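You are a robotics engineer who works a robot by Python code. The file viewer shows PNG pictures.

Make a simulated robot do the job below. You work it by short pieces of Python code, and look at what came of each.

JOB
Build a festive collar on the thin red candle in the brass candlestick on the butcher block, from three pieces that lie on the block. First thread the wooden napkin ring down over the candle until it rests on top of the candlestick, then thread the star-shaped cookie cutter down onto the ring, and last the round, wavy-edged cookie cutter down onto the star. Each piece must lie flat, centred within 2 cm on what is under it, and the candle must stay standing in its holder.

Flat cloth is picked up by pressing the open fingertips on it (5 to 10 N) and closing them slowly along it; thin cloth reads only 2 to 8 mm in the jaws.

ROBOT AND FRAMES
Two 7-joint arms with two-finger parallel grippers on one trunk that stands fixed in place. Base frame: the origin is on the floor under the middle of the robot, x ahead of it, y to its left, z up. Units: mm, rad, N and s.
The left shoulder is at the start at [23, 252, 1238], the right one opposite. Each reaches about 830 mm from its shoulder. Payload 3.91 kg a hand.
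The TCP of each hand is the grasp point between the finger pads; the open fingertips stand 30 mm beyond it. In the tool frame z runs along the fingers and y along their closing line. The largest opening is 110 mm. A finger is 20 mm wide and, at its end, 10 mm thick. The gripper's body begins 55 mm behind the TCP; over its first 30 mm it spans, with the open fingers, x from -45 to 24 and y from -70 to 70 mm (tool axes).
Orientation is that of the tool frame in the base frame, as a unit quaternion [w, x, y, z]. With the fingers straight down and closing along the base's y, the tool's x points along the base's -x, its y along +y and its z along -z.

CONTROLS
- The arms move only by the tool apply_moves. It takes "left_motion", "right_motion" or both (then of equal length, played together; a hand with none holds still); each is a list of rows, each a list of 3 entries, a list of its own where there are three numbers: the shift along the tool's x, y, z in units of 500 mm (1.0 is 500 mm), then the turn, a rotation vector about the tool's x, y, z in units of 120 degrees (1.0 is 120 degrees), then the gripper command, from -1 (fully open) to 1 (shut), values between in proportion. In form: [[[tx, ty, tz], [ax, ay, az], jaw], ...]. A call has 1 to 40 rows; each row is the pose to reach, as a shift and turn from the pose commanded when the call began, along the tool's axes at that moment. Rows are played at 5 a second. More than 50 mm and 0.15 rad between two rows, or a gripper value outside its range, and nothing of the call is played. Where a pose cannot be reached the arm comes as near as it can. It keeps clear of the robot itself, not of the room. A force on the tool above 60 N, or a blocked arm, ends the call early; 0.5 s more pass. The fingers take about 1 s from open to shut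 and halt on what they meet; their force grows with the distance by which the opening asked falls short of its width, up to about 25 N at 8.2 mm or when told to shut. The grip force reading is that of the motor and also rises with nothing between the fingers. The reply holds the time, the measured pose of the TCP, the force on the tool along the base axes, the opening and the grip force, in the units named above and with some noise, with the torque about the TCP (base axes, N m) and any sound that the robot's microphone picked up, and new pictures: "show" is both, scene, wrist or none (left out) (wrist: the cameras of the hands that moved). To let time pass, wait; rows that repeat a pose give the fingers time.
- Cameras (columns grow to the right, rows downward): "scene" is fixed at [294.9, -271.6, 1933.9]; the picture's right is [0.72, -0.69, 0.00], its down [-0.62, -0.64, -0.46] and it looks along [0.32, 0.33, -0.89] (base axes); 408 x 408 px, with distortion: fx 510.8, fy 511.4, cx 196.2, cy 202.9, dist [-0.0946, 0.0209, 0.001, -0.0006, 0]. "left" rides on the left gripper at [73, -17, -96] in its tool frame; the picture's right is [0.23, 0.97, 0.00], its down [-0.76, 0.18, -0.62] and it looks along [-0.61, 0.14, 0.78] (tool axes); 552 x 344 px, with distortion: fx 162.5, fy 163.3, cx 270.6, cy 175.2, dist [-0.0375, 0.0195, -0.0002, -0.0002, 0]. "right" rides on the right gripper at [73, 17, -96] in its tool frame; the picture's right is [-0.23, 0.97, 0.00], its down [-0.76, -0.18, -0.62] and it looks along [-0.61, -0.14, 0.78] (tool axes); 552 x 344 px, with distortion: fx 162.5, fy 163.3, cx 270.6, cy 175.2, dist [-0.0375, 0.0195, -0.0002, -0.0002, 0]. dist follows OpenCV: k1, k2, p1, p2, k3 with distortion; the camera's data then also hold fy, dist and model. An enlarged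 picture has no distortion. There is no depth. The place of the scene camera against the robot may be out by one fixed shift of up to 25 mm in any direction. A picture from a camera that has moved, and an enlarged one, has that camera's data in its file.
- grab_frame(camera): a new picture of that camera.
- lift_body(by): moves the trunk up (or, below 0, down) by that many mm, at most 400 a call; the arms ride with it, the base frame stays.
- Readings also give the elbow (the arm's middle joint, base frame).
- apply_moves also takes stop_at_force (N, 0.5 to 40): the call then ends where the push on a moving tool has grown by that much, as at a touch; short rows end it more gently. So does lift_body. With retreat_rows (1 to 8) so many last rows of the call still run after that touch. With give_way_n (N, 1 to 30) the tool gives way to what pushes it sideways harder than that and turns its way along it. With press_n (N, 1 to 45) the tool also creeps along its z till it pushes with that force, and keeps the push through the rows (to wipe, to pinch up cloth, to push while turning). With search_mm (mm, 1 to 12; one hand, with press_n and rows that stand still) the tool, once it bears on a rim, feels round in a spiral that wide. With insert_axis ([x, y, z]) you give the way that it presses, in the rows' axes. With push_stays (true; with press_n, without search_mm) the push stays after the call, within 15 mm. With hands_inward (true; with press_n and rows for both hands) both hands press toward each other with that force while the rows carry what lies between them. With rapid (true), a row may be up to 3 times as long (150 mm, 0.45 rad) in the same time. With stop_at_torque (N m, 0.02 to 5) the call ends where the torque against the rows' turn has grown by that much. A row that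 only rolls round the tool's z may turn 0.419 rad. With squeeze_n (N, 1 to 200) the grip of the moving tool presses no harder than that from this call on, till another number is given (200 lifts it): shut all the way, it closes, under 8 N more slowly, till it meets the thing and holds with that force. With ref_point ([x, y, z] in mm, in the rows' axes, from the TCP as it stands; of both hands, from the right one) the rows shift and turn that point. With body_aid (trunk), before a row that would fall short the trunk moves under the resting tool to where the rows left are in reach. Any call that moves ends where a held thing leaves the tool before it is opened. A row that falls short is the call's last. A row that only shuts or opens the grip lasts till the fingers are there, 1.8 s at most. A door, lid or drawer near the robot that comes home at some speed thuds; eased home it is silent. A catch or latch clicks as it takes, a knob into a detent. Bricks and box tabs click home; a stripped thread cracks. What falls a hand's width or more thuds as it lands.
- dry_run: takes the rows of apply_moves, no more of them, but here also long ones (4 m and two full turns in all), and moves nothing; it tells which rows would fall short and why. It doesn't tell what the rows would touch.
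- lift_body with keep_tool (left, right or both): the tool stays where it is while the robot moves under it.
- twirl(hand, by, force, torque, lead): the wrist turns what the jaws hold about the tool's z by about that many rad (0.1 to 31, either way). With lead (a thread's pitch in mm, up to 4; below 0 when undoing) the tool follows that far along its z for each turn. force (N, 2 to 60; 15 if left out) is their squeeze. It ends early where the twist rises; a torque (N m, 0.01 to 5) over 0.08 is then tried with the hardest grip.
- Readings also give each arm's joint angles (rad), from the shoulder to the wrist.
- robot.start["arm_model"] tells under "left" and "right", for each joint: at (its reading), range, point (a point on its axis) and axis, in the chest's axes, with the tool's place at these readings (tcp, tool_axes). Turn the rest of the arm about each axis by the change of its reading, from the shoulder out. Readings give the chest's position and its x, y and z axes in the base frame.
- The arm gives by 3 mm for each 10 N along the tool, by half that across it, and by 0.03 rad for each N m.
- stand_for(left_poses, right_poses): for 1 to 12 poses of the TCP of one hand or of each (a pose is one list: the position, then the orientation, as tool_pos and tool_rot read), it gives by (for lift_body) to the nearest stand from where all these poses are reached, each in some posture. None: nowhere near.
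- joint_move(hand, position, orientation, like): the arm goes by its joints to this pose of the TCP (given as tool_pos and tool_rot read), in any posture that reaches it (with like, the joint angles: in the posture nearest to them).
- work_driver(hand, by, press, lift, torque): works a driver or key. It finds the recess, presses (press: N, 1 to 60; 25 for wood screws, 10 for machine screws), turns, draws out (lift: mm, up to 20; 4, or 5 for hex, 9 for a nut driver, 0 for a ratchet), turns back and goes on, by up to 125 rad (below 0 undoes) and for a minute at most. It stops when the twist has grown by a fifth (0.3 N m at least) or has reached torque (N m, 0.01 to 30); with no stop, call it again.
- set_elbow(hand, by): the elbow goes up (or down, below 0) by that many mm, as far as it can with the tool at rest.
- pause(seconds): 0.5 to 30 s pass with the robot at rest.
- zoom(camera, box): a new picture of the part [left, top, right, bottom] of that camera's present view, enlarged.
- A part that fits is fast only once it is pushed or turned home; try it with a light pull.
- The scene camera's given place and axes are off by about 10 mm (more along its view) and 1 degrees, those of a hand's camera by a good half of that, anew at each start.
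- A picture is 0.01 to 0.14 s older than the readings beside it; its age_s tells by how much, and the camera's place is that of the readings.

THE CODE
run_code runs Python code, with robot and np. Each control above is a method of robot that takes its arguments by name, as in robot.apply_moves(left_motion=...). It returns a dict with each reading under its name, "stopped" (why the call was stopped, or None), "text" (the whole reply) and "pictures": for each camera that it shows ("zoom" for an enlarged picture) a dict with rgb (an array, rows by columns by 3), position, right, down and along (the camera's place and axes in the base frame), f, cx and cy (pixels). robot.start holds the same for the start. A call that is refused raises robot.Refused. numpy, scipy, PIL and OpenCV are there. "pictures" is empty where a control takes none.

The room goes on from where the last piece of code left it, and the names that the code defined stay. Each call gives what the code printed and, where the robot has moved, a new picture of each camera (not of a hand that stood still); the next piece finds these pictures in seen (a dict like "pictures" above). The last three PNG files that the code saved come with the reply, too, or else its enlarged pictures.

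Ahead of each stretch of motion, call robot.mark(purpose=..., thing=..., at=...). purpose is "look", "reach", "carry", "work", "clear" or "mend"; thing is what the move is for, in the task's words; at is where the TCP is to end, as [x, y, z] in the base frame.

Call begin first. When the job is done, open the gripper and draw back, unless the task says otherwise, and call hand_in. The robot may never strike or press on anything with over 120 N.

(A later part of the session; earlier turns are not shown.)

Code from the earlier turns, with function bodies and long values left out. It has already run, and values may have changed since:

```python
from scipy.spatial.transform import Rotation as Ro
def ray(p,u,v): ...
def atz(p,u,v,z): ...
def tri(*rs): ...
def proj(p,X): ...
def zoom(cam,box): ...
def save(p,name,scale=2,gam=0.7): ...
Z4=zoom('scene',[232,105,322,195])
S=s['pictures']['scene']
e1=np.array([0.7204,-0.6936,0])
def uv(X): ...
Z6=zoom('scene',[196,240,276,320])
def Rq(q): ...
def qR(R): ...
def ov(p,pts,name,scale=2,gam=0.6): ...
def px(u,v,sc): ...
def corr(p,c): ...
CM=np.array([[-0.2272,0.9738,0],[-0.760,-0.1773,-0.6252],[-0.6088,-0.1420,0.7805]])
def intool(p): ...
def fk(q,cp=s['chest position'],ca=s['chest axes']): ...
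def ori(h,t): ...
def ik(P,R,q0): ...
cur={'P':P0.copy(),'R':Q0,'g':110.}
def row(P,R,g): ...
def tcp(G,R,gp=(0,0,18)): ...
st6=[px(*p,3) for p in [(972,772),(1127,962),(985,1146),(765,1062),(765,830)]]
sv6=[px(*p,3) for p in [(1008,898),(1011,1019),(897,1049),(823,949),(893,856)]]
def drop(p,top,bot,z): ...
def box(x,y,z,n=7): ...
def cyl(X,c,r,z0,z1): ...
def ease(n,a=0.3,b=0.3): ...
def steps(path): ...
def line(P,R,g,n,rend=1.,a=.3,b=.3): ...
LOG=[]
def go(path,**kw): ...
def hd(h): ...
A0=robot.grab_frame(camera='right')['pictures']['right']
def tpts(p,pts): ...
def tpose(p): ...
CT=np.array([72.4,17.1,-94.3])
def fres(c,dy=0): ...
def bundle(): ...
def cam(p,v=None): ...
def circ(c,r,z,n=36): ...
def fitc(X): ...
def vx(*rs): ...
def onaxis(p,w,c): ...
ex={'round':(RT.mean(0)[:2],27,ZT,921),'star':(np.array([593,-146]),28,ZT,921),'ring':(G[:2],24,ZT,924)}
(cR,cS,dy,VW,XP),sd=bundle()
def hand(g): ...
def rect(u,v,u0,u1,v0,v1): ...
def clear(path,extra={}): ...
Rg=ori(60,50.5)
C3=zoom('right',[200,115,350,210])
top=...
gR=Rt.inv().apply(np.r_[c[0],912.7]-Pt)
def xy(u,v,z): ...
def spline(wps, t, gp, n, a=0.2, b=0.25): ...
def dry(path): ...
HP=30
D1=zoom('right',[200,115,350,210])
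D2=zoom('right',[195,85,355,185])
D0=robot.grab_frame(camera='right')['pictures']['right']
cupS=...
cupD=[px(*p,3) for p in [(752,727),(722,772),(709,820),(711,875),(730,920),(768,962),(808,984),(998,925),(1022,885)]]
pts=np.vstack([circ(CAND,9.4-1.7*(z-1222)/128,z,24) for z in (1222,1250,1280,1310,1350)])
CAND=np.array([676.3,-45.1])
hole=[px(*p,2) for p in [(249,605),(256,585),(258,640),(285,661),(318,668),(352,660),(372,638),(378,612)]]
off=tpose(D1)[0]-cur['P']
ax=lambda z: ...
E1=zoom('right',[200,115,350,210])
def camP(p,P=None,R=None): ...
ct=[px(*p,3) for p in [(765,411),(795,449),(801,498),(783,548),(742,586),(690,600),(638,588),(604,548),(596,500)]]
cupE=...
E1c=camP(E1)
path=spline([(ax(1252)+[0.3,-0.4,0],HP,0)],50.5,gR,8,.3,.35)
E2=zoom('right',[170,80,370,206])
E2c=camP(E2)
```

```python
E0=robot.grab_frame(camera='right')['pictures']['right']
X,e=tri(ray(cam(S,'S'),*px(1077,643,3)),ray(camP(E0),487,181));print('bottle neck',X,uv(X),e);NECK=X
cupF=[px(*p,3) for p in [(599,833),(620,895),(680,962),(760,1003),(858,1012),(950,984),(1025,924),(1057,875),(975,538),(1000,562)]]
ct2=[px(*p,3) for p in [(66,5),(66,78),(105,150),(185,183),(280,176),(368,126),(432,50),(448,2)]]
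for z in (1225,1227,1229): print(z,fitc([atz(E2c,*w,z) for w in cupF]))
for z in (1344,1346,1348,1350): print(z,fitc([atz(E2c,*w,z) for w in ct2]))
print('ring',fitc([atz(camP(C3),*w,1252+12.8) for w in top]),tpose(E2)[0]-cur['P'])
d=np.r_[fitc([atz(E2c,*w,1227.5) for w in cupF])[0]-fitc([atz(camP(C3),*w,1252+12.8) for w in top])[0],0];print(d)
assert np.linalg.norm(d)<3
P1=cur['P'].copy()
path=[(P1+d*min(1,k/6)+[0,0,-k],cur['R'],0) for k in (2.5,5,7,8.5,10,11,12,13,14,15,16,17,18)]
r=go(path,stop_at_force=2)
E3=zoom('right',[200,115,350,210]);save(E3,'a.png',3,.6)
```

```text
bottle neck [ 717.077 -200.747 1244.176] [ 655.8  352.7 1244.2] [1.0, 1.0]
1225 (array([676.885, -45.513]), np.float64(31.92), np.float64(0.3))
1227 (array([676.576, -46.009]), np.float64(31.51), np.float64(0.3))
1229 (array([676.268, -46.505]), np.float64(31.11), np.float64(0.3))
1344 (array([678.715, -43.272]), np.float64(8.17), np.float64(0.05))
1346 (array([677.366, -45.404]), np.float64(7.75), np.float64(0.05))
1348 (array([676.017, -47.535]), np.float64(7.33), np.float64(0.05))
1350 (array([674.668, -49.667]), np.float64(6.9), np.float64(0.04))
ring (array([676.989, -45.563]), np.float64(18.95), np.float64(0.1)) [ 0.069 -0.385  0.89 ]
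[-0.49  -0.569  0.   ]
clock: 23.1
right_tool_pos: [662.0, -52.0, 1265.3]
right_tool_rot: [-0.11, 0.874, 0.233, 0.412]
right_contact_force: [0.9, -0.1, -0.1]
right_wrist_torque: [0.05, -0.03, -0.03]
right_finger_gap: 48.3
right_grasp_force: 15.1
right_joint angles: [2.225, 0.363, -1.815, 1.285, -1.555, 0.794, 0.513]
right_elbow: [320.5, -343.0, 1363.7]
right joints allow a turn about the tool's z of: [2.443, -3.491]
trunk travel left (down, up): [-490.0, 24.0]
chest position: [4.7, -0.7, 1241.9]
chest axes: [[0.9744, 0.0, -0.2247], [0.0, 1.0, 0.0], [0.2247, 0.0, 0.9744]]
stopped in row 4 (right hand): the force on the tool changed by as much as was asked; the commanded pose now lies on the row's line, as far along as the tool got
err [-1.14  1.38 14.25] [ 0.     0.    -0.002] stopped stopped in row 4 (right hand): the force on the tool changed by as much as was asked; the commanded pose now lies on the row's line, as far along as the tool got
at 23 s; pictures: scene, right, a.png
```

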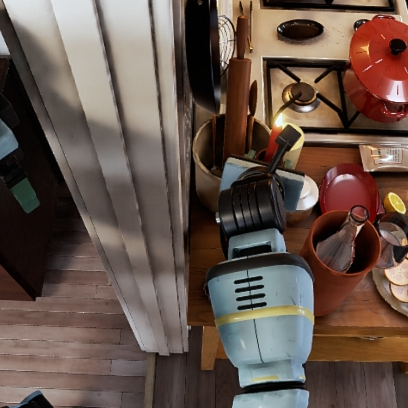

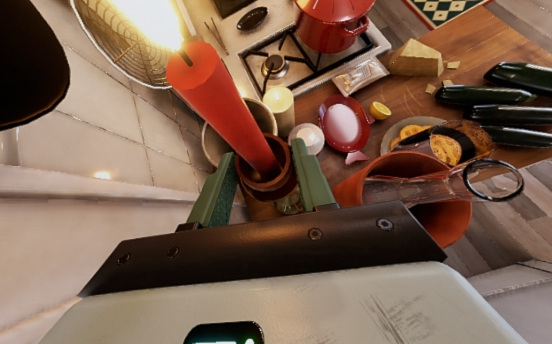

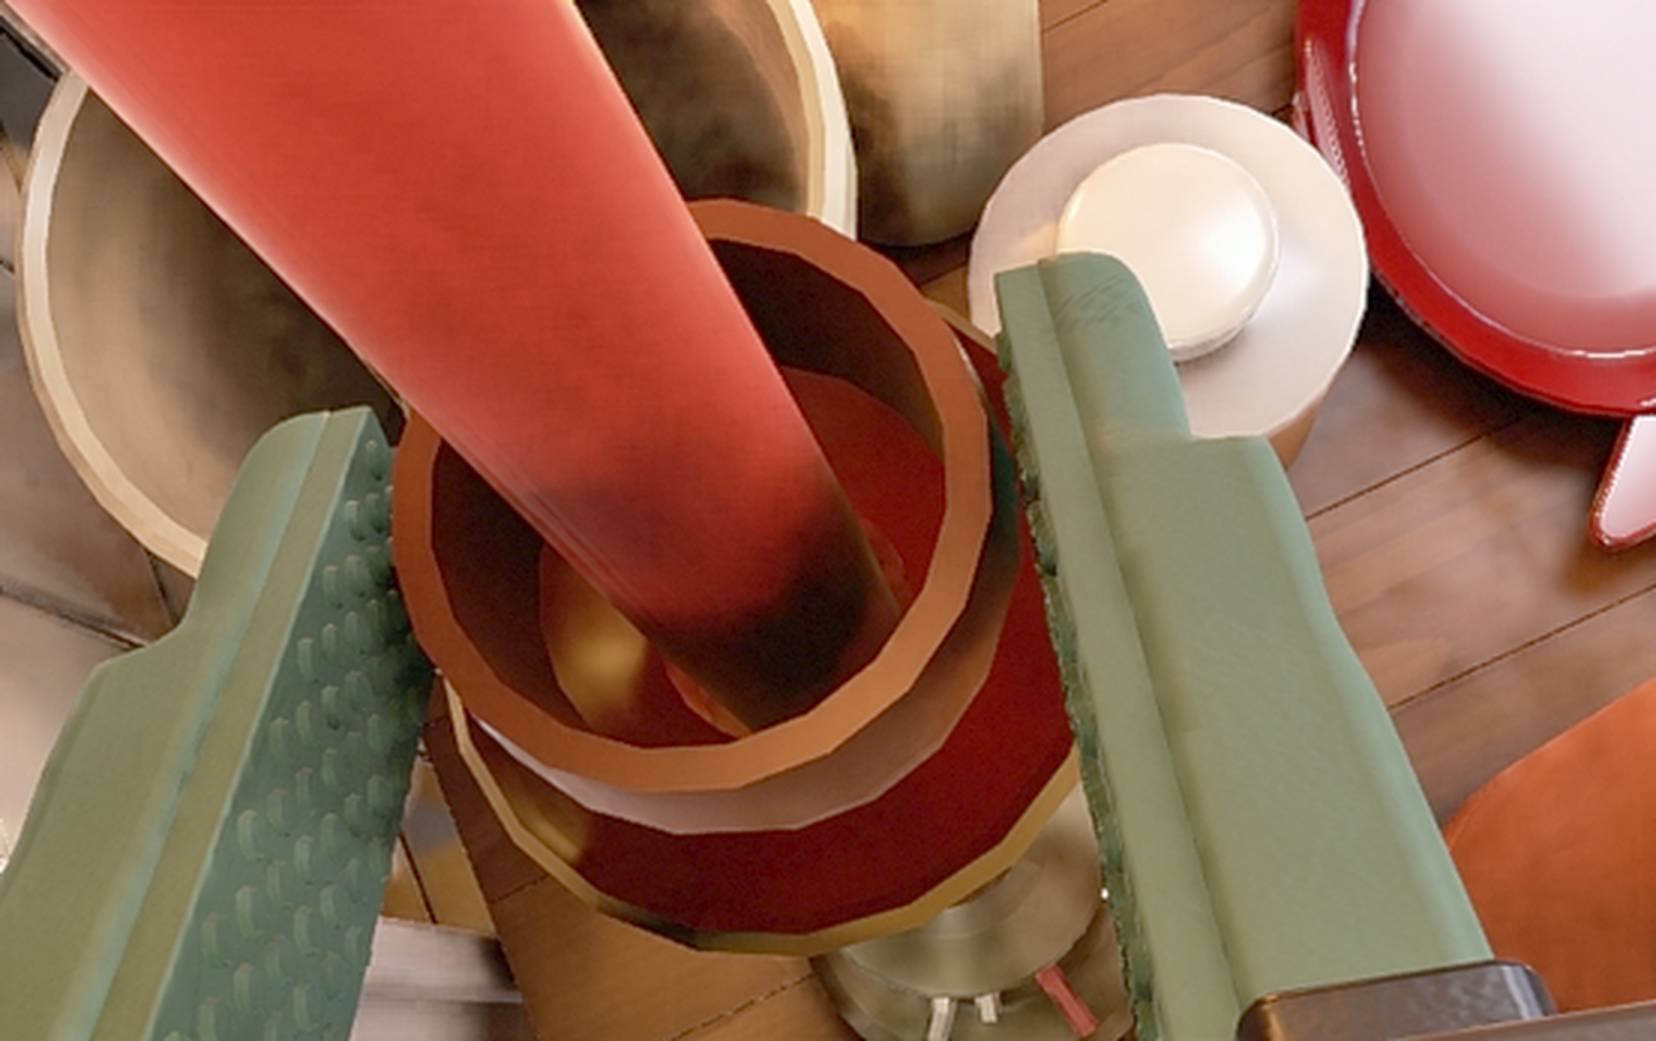

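```python
Rp=ori(HP,50.5)
cur.update(P=P1+d*.8+[0,0,-4],R=Rp)
def go(path,**kw):
    r=robot.apply_moves(right_motion=[row(*p) for p in path],**kw)
    Pm=np.array(r['right_tool_pos']);Rm=Rq(r['right_tool_rot'])
    if r['stopped']:
        Pp=np.array(LOG[-1]['right_tool_pos']);Pe=cur['P']+Pm-Pp
        k=int(np.argmin([np.linalg.norm(p[0]-Pe) for p in path]));cur.update(P=Pe,R=path[k][1],g=path[k][2])
    else: cur.update(P=np.array(path[-1][0]),R=path[-1][1],g=path[-1][2])
    print('\n'.join(l for l in r['text'].split('\n') if not l.startswith(('left','chest','trunk','right joints'))))
    print('err',Pm-cur['P'],(Rm*cur['R'].inv()).as_rotvec())
    LOG.append(r);return r
path=[(cur['P']+[0,0,-k],Rp,0) for k in np.arange(1,15)*1.0]
r=go(path,stop_at_force=3.5)
print('ring centre',cur['P']+Rp.apply(gR))
E3=zoom('right',[200,115,350,210]);save(E3,'a.png',3,.6)
```

```text
clock: 24.4
right_tool_pos: [664.1, -53.3, 1266.1]
right_tool_rot: [-0.112, 0.872, 0.233, 0.416]
right_contact_force: [-0.1, 0.1, 0.1]
right_wrist_torque: [-0.04, -0.03, -0.01]
right_finger_gap: 48.3
right_grasp_force: 14.6
right_joint angles: [2.222, 0.368, -1.813, 1.286, -1.559, 0.787, 0.513]
right_elbow: [320.2, -346.0, 1364.0]
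stopped in row 4 (right hand): the force on the tool changed by as much as was asked; the commanded pose now lies on the row's line, as far along as the tool got
err [-1.238  1.266  0.25 ] [ 0.006 -0.007 -0.001]
ring centre [ 678.662  -47.327 1248.8  ]
at 24 s; pictures: scene, a.png
```

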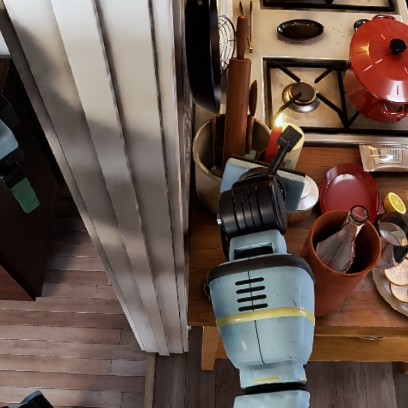

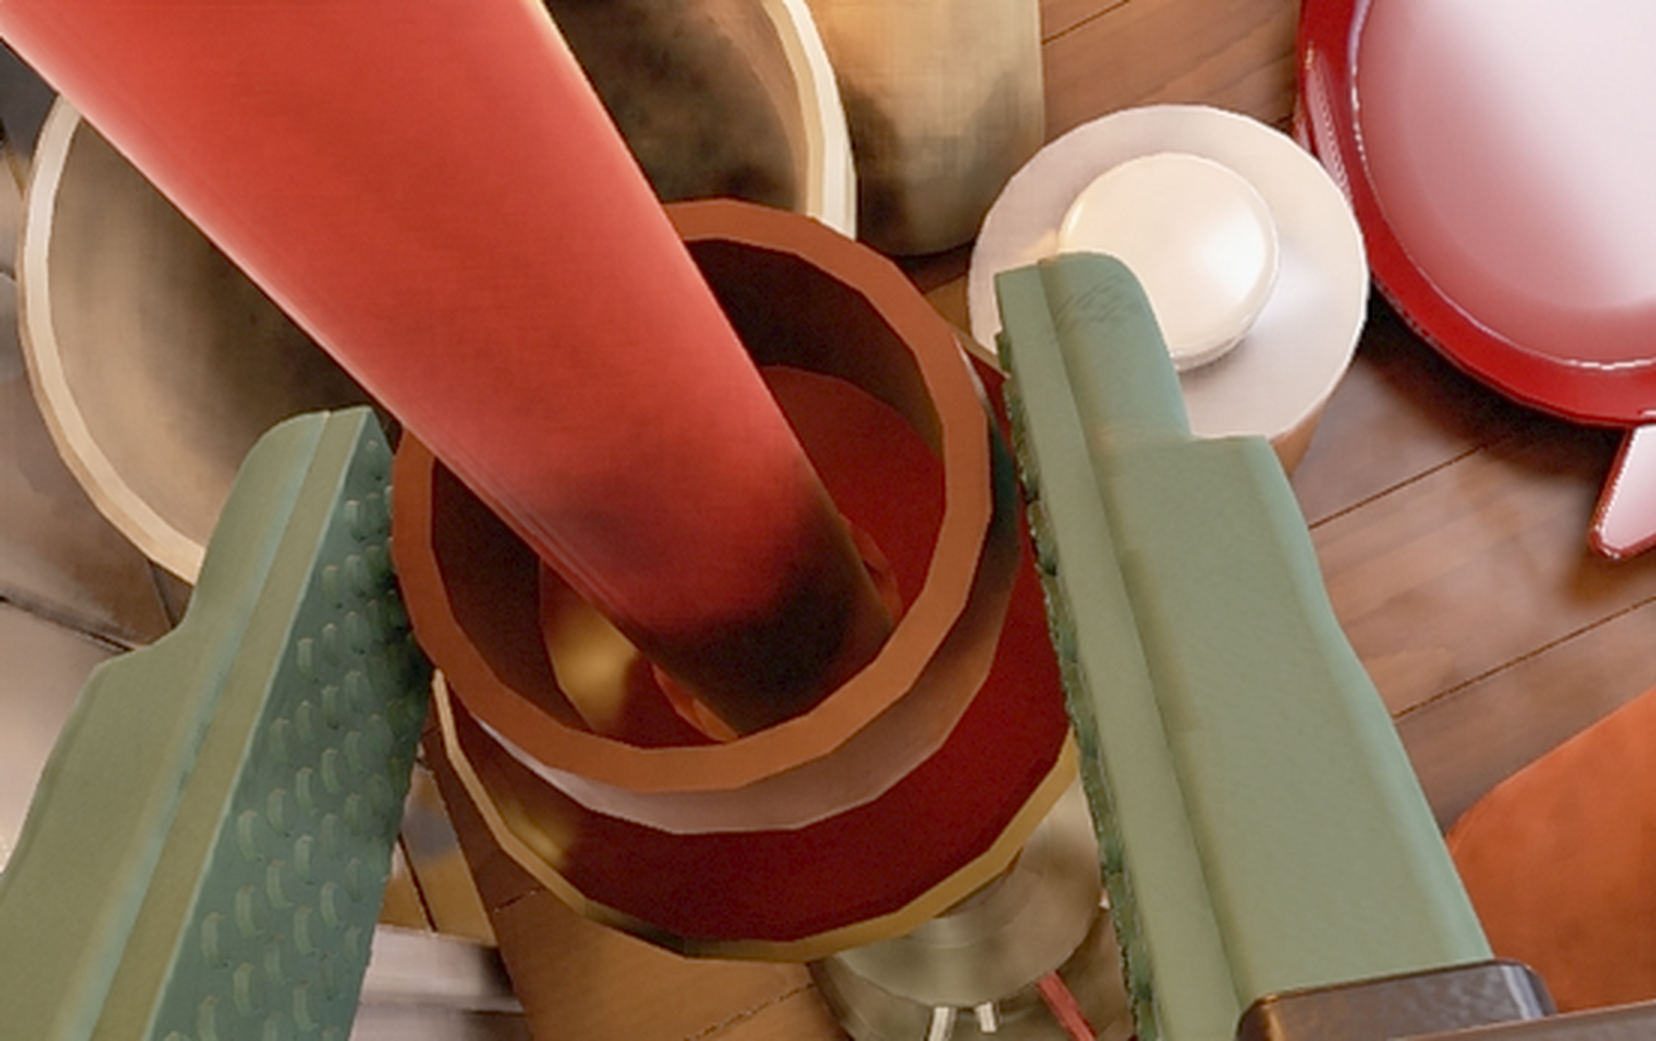

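```python
E4=zoom('right',[228,160,308,210]);save(E4,'a.png',3,.5)
def crop(p,b,name,sc=6,gam=.5): save(p['rgb'][b[1]:b[3],b[0]:b[2]],name,sc,gam)
crop(E1,(210,165,380,340),'b.png',6)
crop(Z4,(65,220,255,385),'c.png',6,.7)
print(tpose(E4)[0]-cur['P'],(tpose(E4)[1]*Rp.inv()).as_rotvec(),(tpose(E2)[1]*Rp.inv()).as_rotvec(),(tpose(E1)[1]*Rp.inv()).as_rotvec(),(tpose(C3)[1]*Rg.inv()).as_rotvec())
```

```text
[-2.013  0.945 -0.101] [ 0.007 -0.006 -0.002] [-0.001 -0.001 -0.004] [ 0.001 -0.002 -0.006] [ 0.002 -0.002 -0.002]
at 24 s; pictures: a.png, b.png, c.png
```

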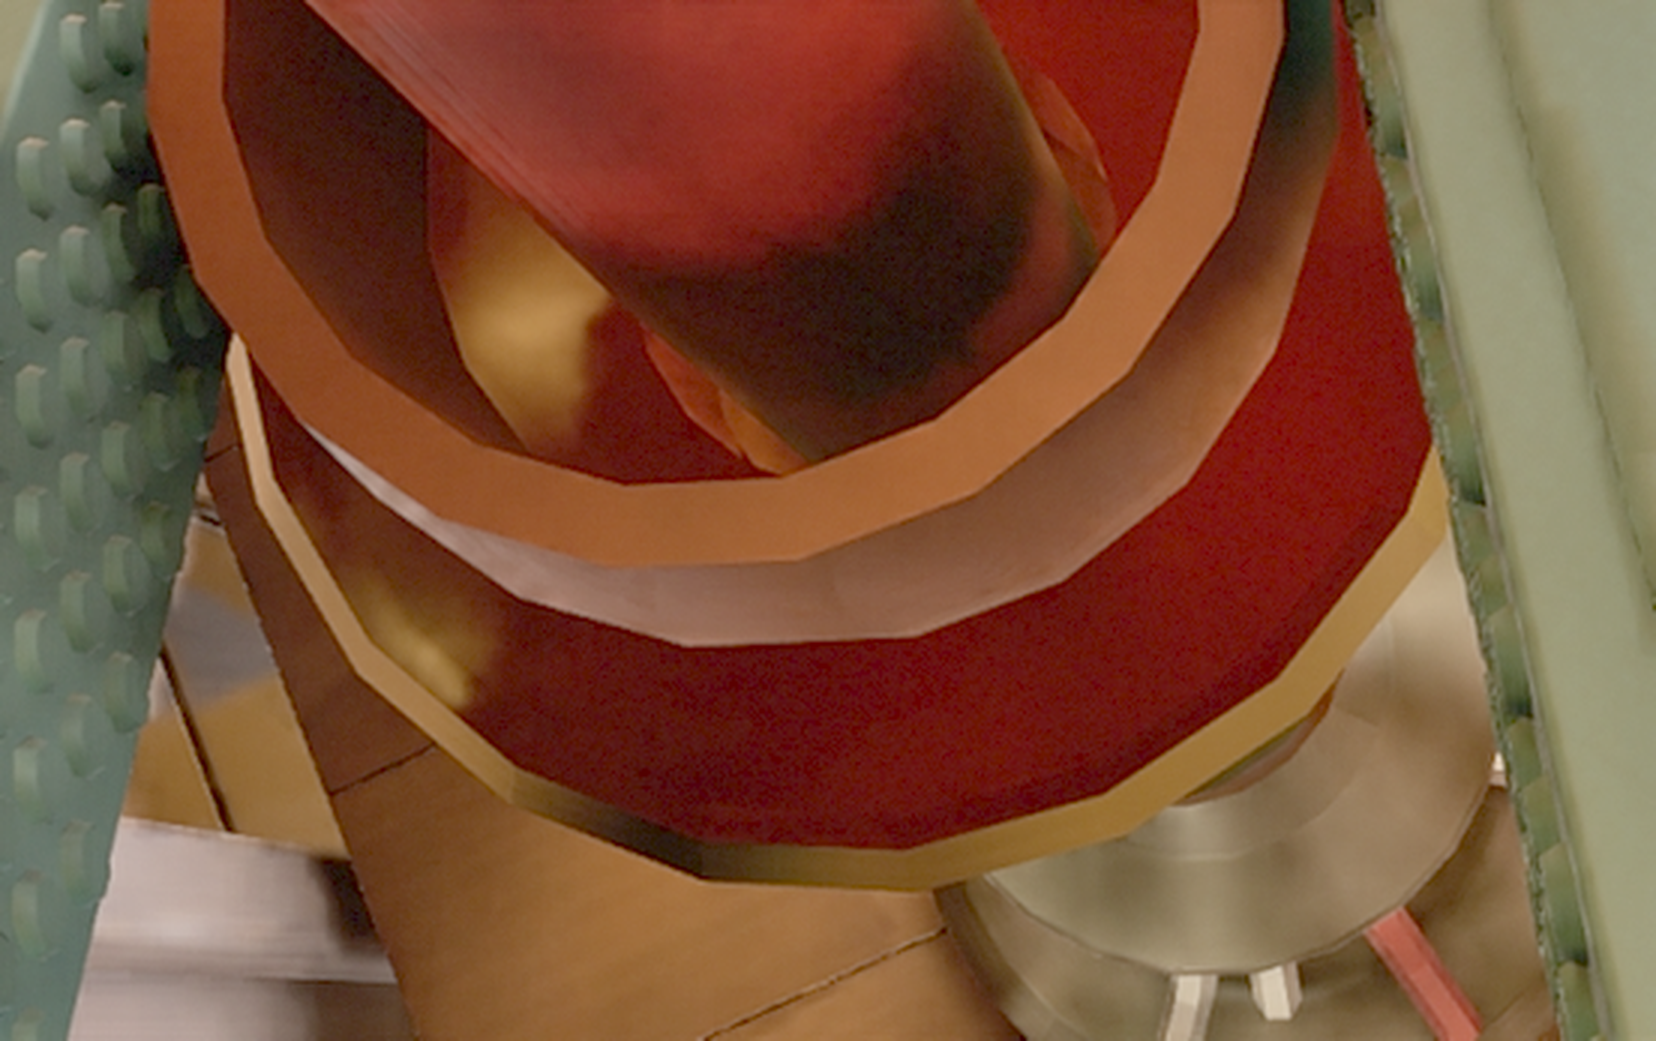

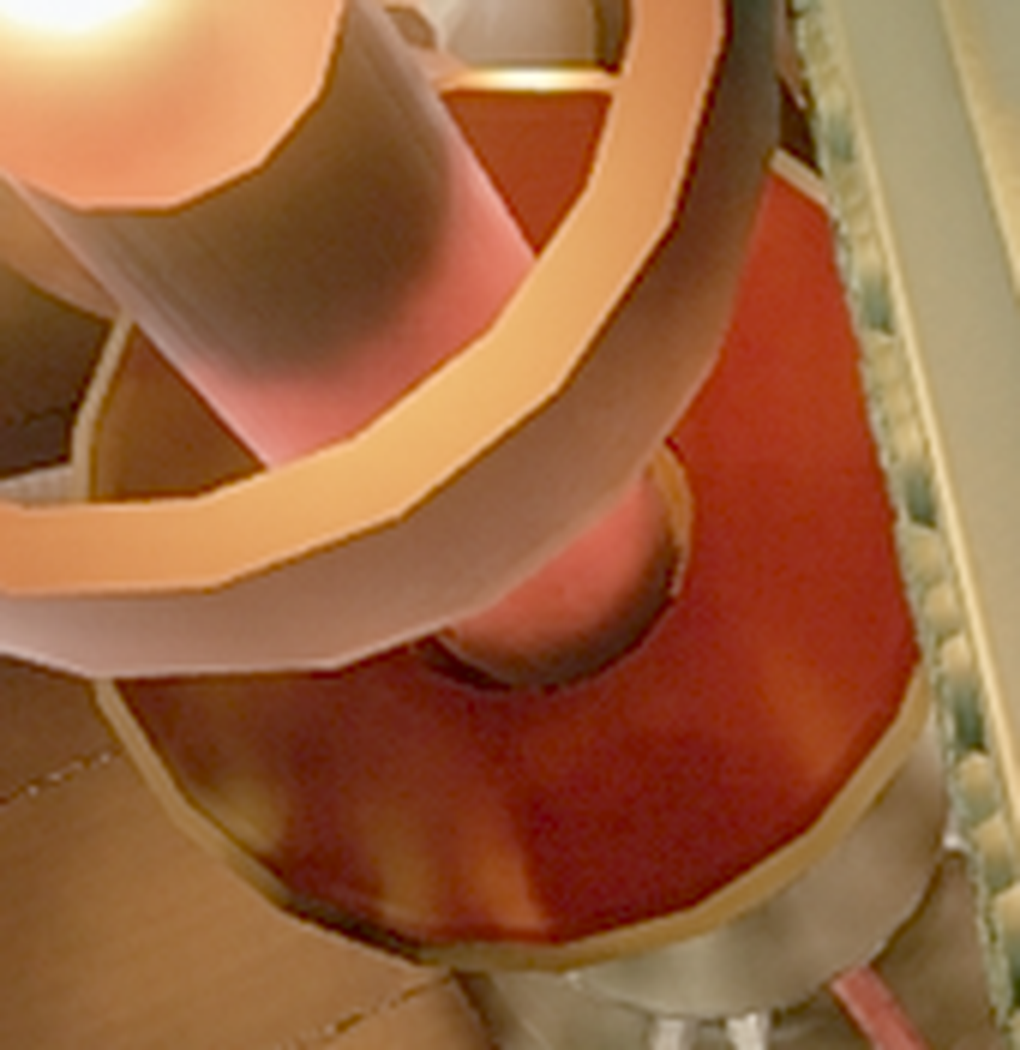

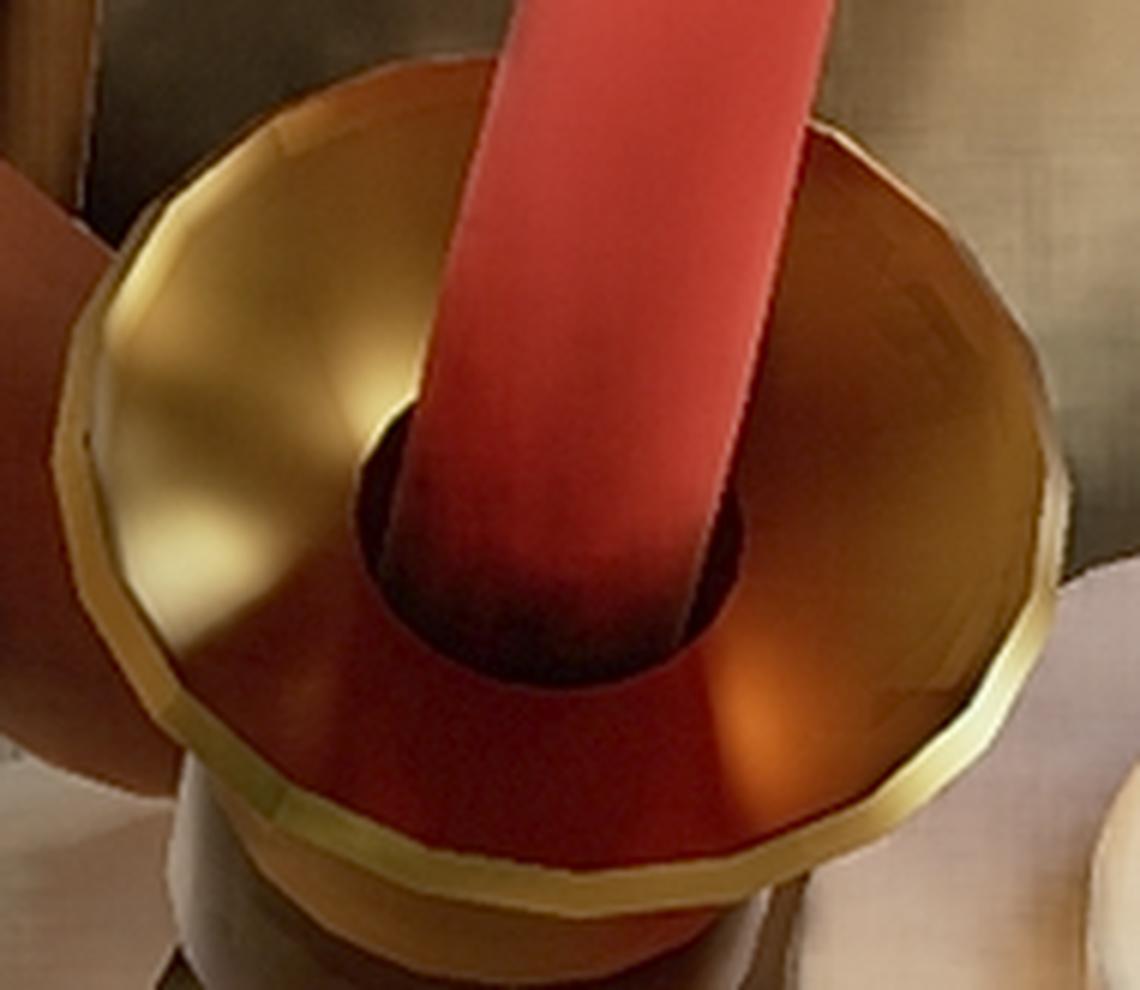

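```python
v4=[px(*p,3) for p in [(279,489),(368,647),(516,768),(703,839),(910,850),(1109,795),(1284,676),(1407,510)]]
v1=[np.add(px(*p,6),(210,165)) for p in [(194,812),(298,896),(422,942),(560,940),(694,900),(807,823),(888,715),(606,93),(490,88),(93,440)]]
vS=[np.add(px(*p,6),(65,220)) for p in [(90,445),(118,570),(186,688),(290,787),(428,850),(578,872),(728,855),(865,795),(972,700),(1036,580),(1047,450),(1020,328),(940,220),(828,132),(405,68),(275,120),(170,208),(106,322)]]
for z in (1228,1231,1234,1237):
    print(z,fitc([atz(cam(E4),*w,z) for w in v4]+[atz(cam(E3),*px(980,357,3),z)]),fitc([atz(cam(E1),*w,z) for w in v1]),fitc([atz(cam(Z4,'S'),*w,z) for w in vS]))
for a,b in zip(v4[1:],v1[:7]): print(tri(ray(cam(E4),*a),ray(cam(E1),*b)))
Pt,Rt=tpose(E4);print('ring centre',Pt+Rt.apply(gR),'finger low',Pt+Rt.apply([-10,0,30]),'camera',cam(E4)['position'])
bot=[px(*p,3) for p in [(942,455),(910,418),(848,381),(780,365),(714,371),(640,405),(590,448),(553,505),(539,565),(542,630),(560,688),(590,733)]]
zc=(Pt+Rt.apply(gR))[2]
print(fitc([atz(cam(E3),*w,zc+12.8) for w in top]))
for h in (10,13,16): print(h,fitc([atz(cam(E3),*w,zc-h) for w in bot]))
```

```text
1228 (array([675.916, -45.468]), np.float64(30.07), np.float64(0.1)) (array([676.552, -45.967]), np.float64(29.65), np.float64(0.19)) (array([678.321, -43.796]), np.float64(29.44), np.float64(0.21))
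1231 (array([675.432, -46.277]), np.float64(29.48), np.float64(0.1)) (array([676.245, -46.456]), np.float64(29.28), np.float64(0.19)) (array([676.713, -44.767]), np.float64(29.32), np.float64(0.21))
1234 (array([674.947, -47.086]), np.float64(28.88), np.float64(0.09)) (array([675.938, -46.946]), np.float64(28.91), np.float64(0.19)) (array([675.106, -45.739]), np.float64(29.2), np.float64(0.21))
1237 (array([674.462, -47.896]), np.float64(28.28), np.float64(0.09)) (array([675.632, -47.435]), np.float64(28.53), np.float64(0.19)) (array([673.498, -46.711]), np.float64(29.07), np.float64(0.21))
(array([ 649.481,  -35.879, 1239.608]), [0.3, 0.3])
(array([ 646.944,  -44.418, 1240.534]), [0.3, 0.3])
(array([ 646.996,  -52.636, 1238.29 ]), [0.3, 0.3])
(array([ 649.958,  -60.561, 1234.889]), [0.5, 0.5])
(array([ 655.401,  -67.283, 1229.756]), [0.6, 0.6])
(array([ 663.641,  -71.733, 1217.11 ]), [0.4, 0.4])
(array([ 672.573,  -74.7  , 1220.222]), [0.1, 0.1])
ring centre [ 676.765  -46.289 1248.83 ] finger low [ 678.039  -45.066 1239.098] camera [ 651.488  -86.257 1379.213]
(array([676.734, -46.351]), np.float64(18.99), np.float64(0.11))
10 (array([676.243, -47.162]), np.float64(18.7), np.float64(0.08))
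13 (array([676.772, -46.327]), np.float64(19.1), np.float64(0.09))
16 (array([677.301, -45.491]), np.float64(19.5), np.float64(0.09))
at 24 s; pictures: none, as the robot has not moved
```

```python
cur['R']=Ro.from_rotvec([0.007,-0.007,0])*Rp
Gn=cur['P']+cur['R'].apply(gR)+[-1.4,-0.3,0]
path=[(tcp(Gn+[0,0,-k],Rp,gR),Rp,0) for k in (1,2,2.6,3.0)]
r=go(path)
print('ring centre',cur['P']+Rp.apply(gR))
E5=zoom('right',[228,160,308,210]);Pt,Rt=tpose(E5);c=Pt+Rt.apply(gR);print(c)
ov(cam(E5),np.vstack([circ(c,29.25,c[2]-12.6),circ(c,19,c[2]+12.8)]),'a.png',3,.5)
```

```text
clock: 25.2
right_tool_pos: [662.1, -53.6, 1265.4]
right_tool_rot: [-0.108, 0.873, 0.234, 0.413]
right_contact_force: [1.6, 0.2, 4.2]
right_wrist_torque: [0.07, -0.11, 0.0]
right_finger_gap: 48.3
right_grasp_force: 15.1
right_joint angles: [2.224, 0.368, -1.815, 1.292, -1.56, 0.796, 0.513]
right_elbow: [318.6, -344.7, 1365.8]
err [-1.956  1.147  2.405] [-0.004 -0.003 -0.002]
ring centre [ 677.381  -47.508 1245.945]
[ 674.205  -46.569 1249.704]
at 25 s; pictures: scene, a.png
```

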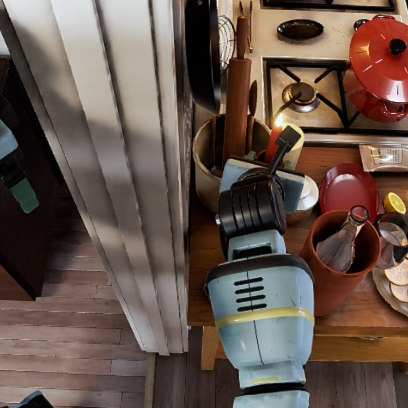

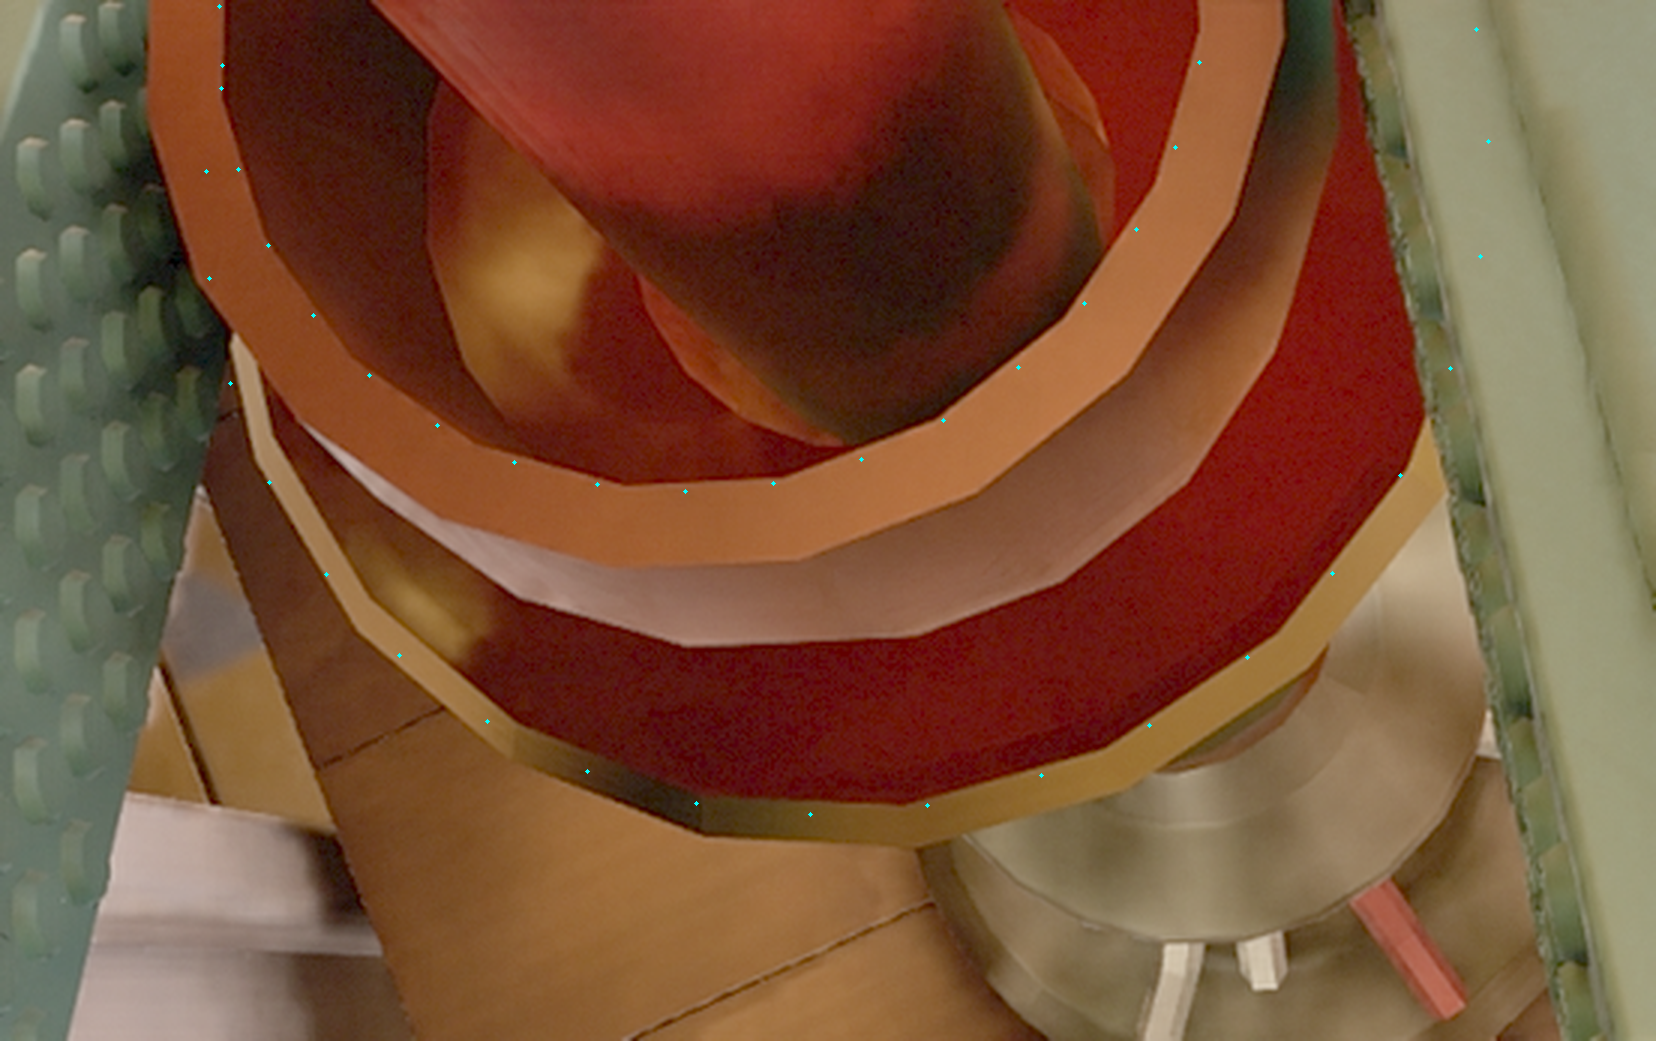

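```python
print('cooler',fitc([atz(cam(A0,1),*px(*w,2),905) for w in [(820,320),(835,280),(870,250),(830,370),(870,415),(930,440)]]))
ST=np.array([atz(cam(Z6,'S'),*p,922) for p in st6]);SV=np.array([atz(cam(Z6,'S'),*p,922) for p in sv6]);SC=SV.mean(0)
print('star',SC,uv(SC),np.linalg.norm(ST-SC,axis=1),np.linalg.norm(SV-SC,axis=1),np.degrees(np.arctan2(*(ST-SC)[:,1::-1].T))%72,np.degrees(np.arctan2(*(SV-SC)[:,1::-1].T))%72)
RINGSEAT=dict(cmd=cur['P'].copy(),read=np.array(r['right_tool_pos']),pic=E5)
P1=cur['P'].copy()
robot.mark(purpose='clear',thing='wooden napkin ring',at=list(map(float,P1+[0,0,5]-60*hd(HP))))
path=[(P1+[0,0,1.3],Rp,64),(P1+[0,0,1.3],Rp,64),(P1+[0,0,1.3],Rp,64)]
r=go(path)
F3=zoom('right',[200,115,350,210]);save(F3,'a.png',3,.6)
```

```text
cooler (array([ 709.354, -205.842]), np.float64(59.17), np.float64(0.11))
star [ 592.789 -147.332  922.   ] [529.2 305.  922. ] [26.662 27.194 27.121 27.078 27.306] [13.935 14.169 13.942 14.021 14.183] [29.997 26.401 24.404 26.175 25.399] [62.729 61.328 63.062 62.002 62.288]
clock: 26.0
right_tool_pos: [661.8, -53.5, 1264.9]
right_tool_rot: [-0.107, 0.875, 0.235, 0.409]
right_contact_force: [0.1, -0.1, 0.2]
right_mean force: [-0.03, 0.0, -0.39]
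right_wrist_torque: [0.03, 0.01, 0.04]
right_finger_gap: 63.8
right_grasp_force: 0.0
right_joint angles: [2.225, 0.365, -1.815, 1.288, -1.553, 0.803, 0.508]
right_elbow: [319.0, -344.8, 1365.2]
err [-2.256  1.247  0.605] [-0.008  0.005 -0.001]
at 26 s; pictures: scene, right, a.png
```

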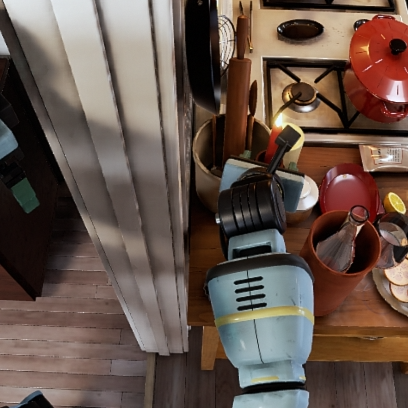

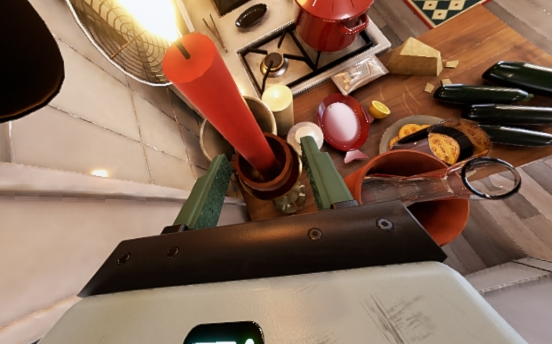

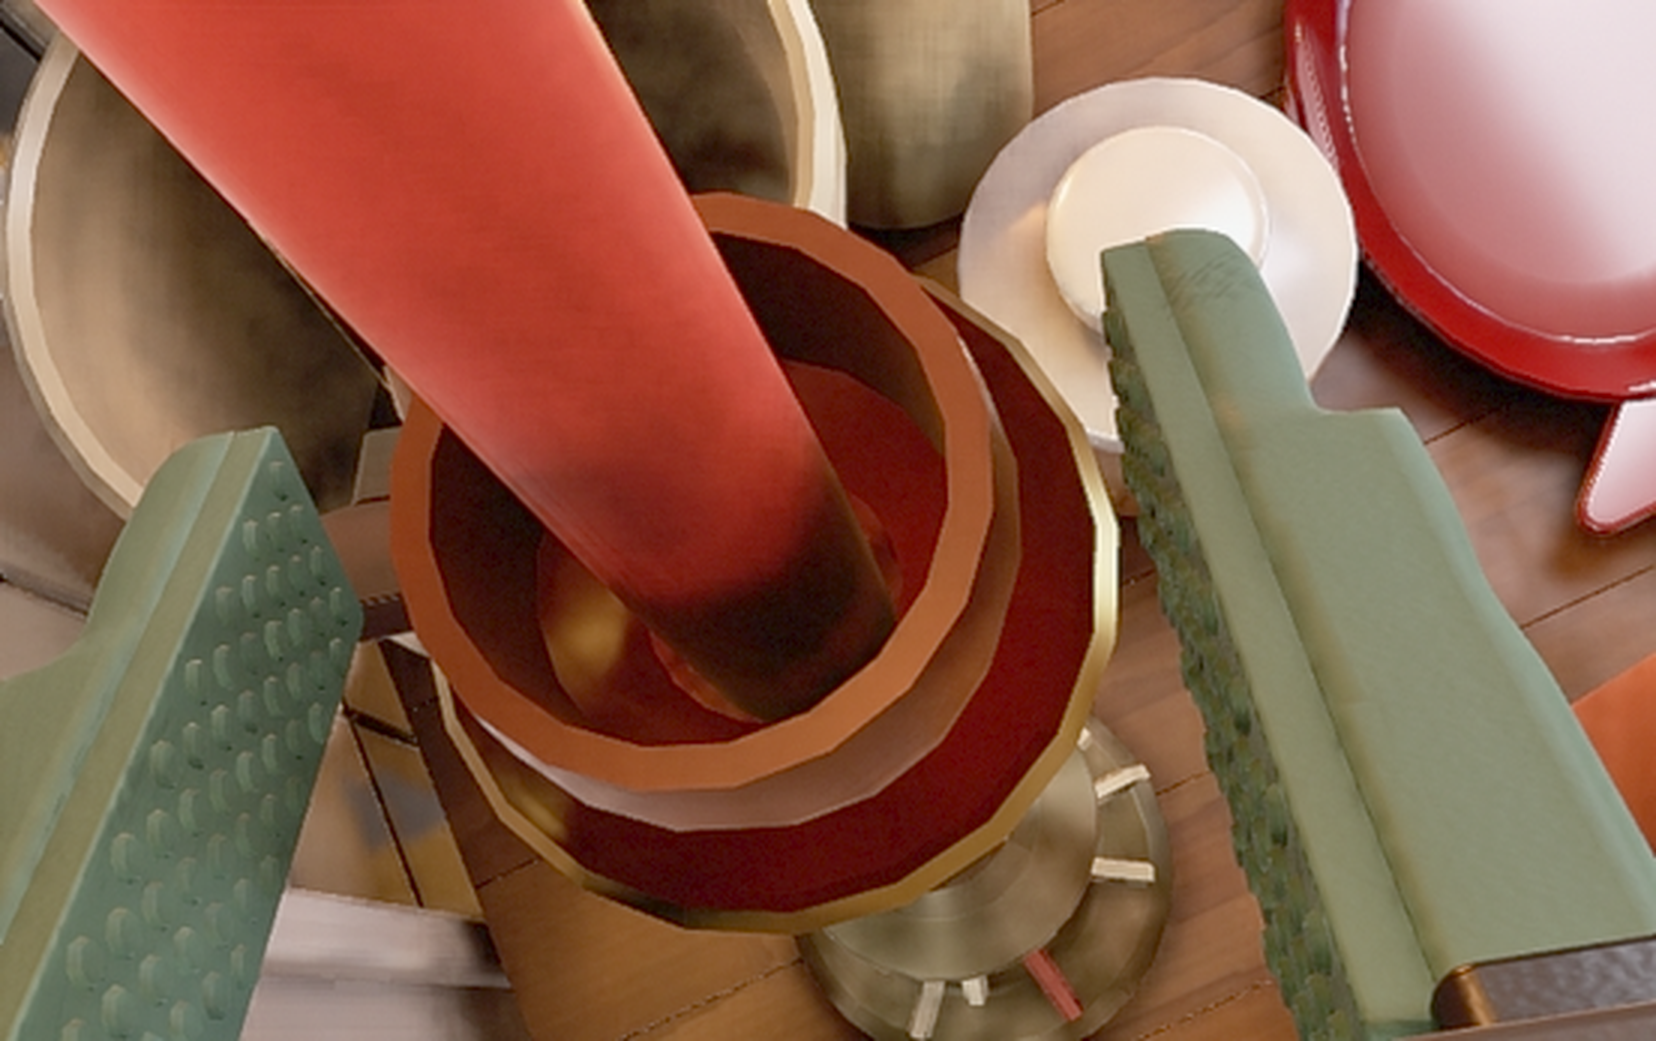

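```python
cur['P']=cur['P']+[-2.1,1.3,0];cur['R']=Ro.from_rotvec([-0.007,0.006,0])*Rp
def go(path,**kw):
    r=robot.apply_moves(right_motion=[row(*p) for p in path],**kw)
    Pm=np.array(r['right_tool_pos']);Rm=Rq(r['right_tool_rot'])
    if r['stopped']:
        Pp=np.array(LOG[-1]['right_tool_pos']);Pe=cur['P']+Pm-Pp
        pp=np.array([cur['P']]+[p[0] for p in path]);t=np.linspace(0,len(path),len(path)*40+1)
        Q=np.c_[tuple(np.interp(t,np.arange(len(pp)),pp[:,i]) for i in range(3))];j=np.linalg.norm(Q-Pe,axis=1).argmin();k=max(0,int(round(t[j]))-1)
        cur.update(P=Q[j],R=path[k][1],g=path[k][2])
    else: cur.update(P=np.array(path[-1][0]),R=path[-1][1],g=path[-1][2])
    print('\n'.join(l for l in r['text'].split('\n') if not l.startswith(('left','chest','trunk','right joints'))))
    print('err',Pm-cur['P'],(Rm*cur['R'].inv()).as_rotvec())
    LOG.append(r);return r
ZT=900.;ZCUP=1261.
HS=44.3;TS=62;Rs=ori(HS,TS);low=np.array([-10,0,30.])
Ls=np.r_[SC[:2],ZT+2.5]+9*hd(HS)+2.1*hd(HS-90)   # the fingers' lowest corner at the grasp
path=line(cur['P']+[0,0,4]-55*hd(HP),Rp,64,5,1,.4,.2)
r=go(path)
G1=zoom('right',[190,65,350,166]);save(G1,'a.png',2,.6)
path=spline([(xy(503,325,1215),33,64,53),(xy(515,285,1090),40,64,59),(Ls-22*hd(HS)+[0,0,42],HS,64,TS)],TS,low,16,.2,.3)
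print(steps(path),clear(path,ex),clear([(tcp(Ls,Rs,low),Rs,64)],ex),dry(path+[(tcp(Ls,Rs,low),Rs,64)]))
```

```text
clock: 27.3
right_tool_pos: [614.0, -79.4, 1265.6]
right_tool_rot: [-0.109, 0.873, 0.233, 0.414]
right_contact_force: [0.2, 0.0, 0.4]
right_wrist_torque: [-0.01, 0.0, -0.03]
right_finger_gap: 63.8
right_grasp_force: 0.0
right_joint angles: [2.293, 0.522, -1.838, 1.567, -1.649, 0.806, 0.67]
right_elbow: [294.2, -393.7, 1375.9]
err [-0.325  1.547 -2.695] [-0.    -0.004 -0.003]
(np.float64(32.3), 0.039) {'wall': (73.1, 'body'), 'stick': (24.2, 'fing'), 'foot': (96.1, 'fing'), 'candle': (47.5, 'fing'), 'cooler': (31.6, 'fing'), 'table': (44.5, 'fing'), 'round': (42.7, 'fing'), 'star': (23.9, 'fing')} {'wall': (131.9, 'fing'), 'stick': (93.8, 'fing'), 'foot': (61.5, 'fing'), 'candle': (271.5, 'cam'), 'cooler': (23.1, 'fing'), 'table': (2.5, 'fing'), 'round': (19.9, 'fing'), 'star': (1.1, 'fing')} every row is in reach
at 27 s; pictures: scene, right, a.png
```

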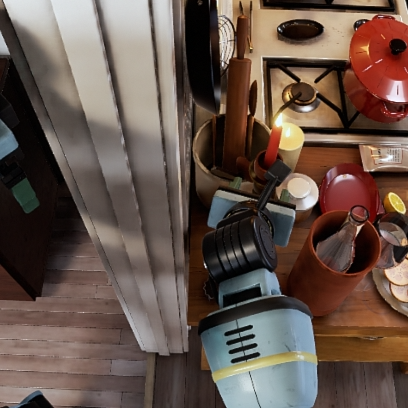

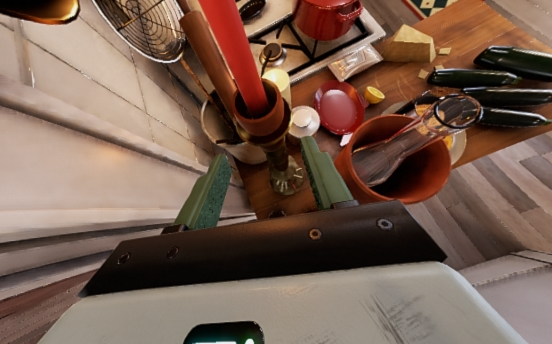

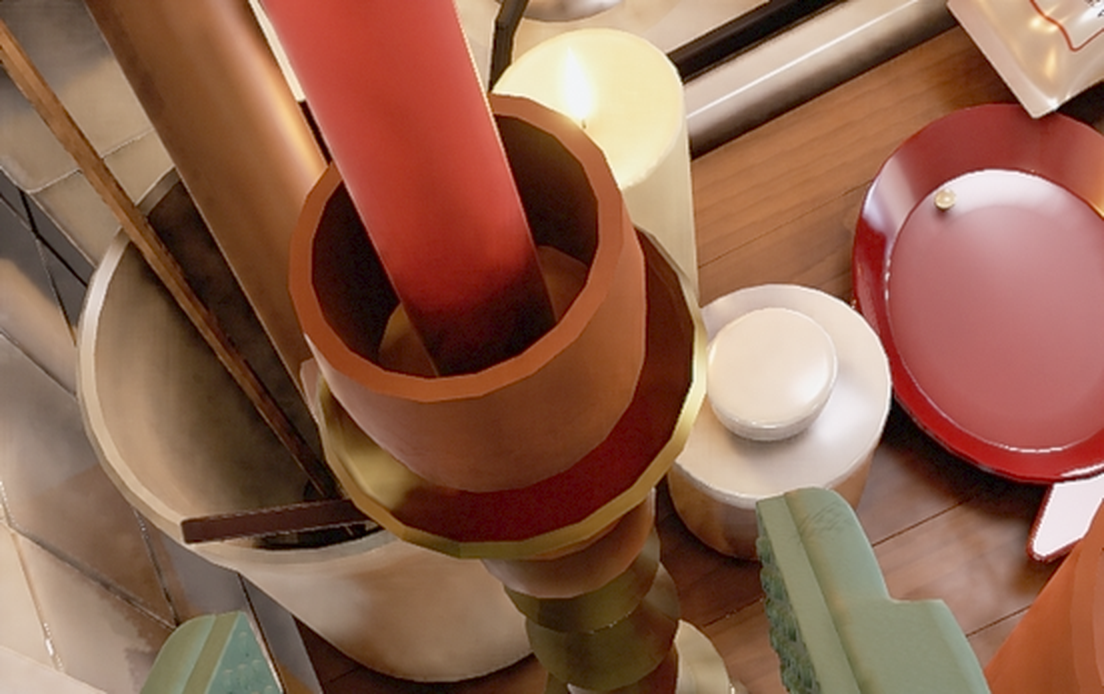

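```python
path=spline([(xy(503,325,1215),33,64,53),(xy(515,285,1090),40,64,59),(Ls-18*hd(HS)+[0,0,38],HS,64,TS)],TS,low,18,.2,.4)
robot.mark(purpose='reach',thing='star-shaped cookie cutter',at=list(map(float,tcp(Ls,Rs,low))))
r=go(path)
H1=zoom('right',[200,125,350,220]);ov(cam(H1),np.vstack([ST,SV,ST-[0,0,22]]),'a.png',3,.5)
```

```text
clock: 31.1
right_tool_pos: [572.4, -170.2, 964.1]
right_tool_rot: [-0.195, 0.794, 0.322, 0.478]
right_contact_force: [-0.1, -0.1, -0.2]
right_wrist_torque: [0.0, -0.02, 0.01]
right_finger_gap: 63.8
right_grasp_force: 0.0
right_joint angles: [1.513, 0.876, -1.744, 1.698, -2.459, 0.161, 0.691]
right_elbow: [247.7, -490.8, 1168.5]
err [0.183 0.142 0.686] [ 0.003 -0.    -0.002]
at 31 s; pictures: scene, right, a.png
```

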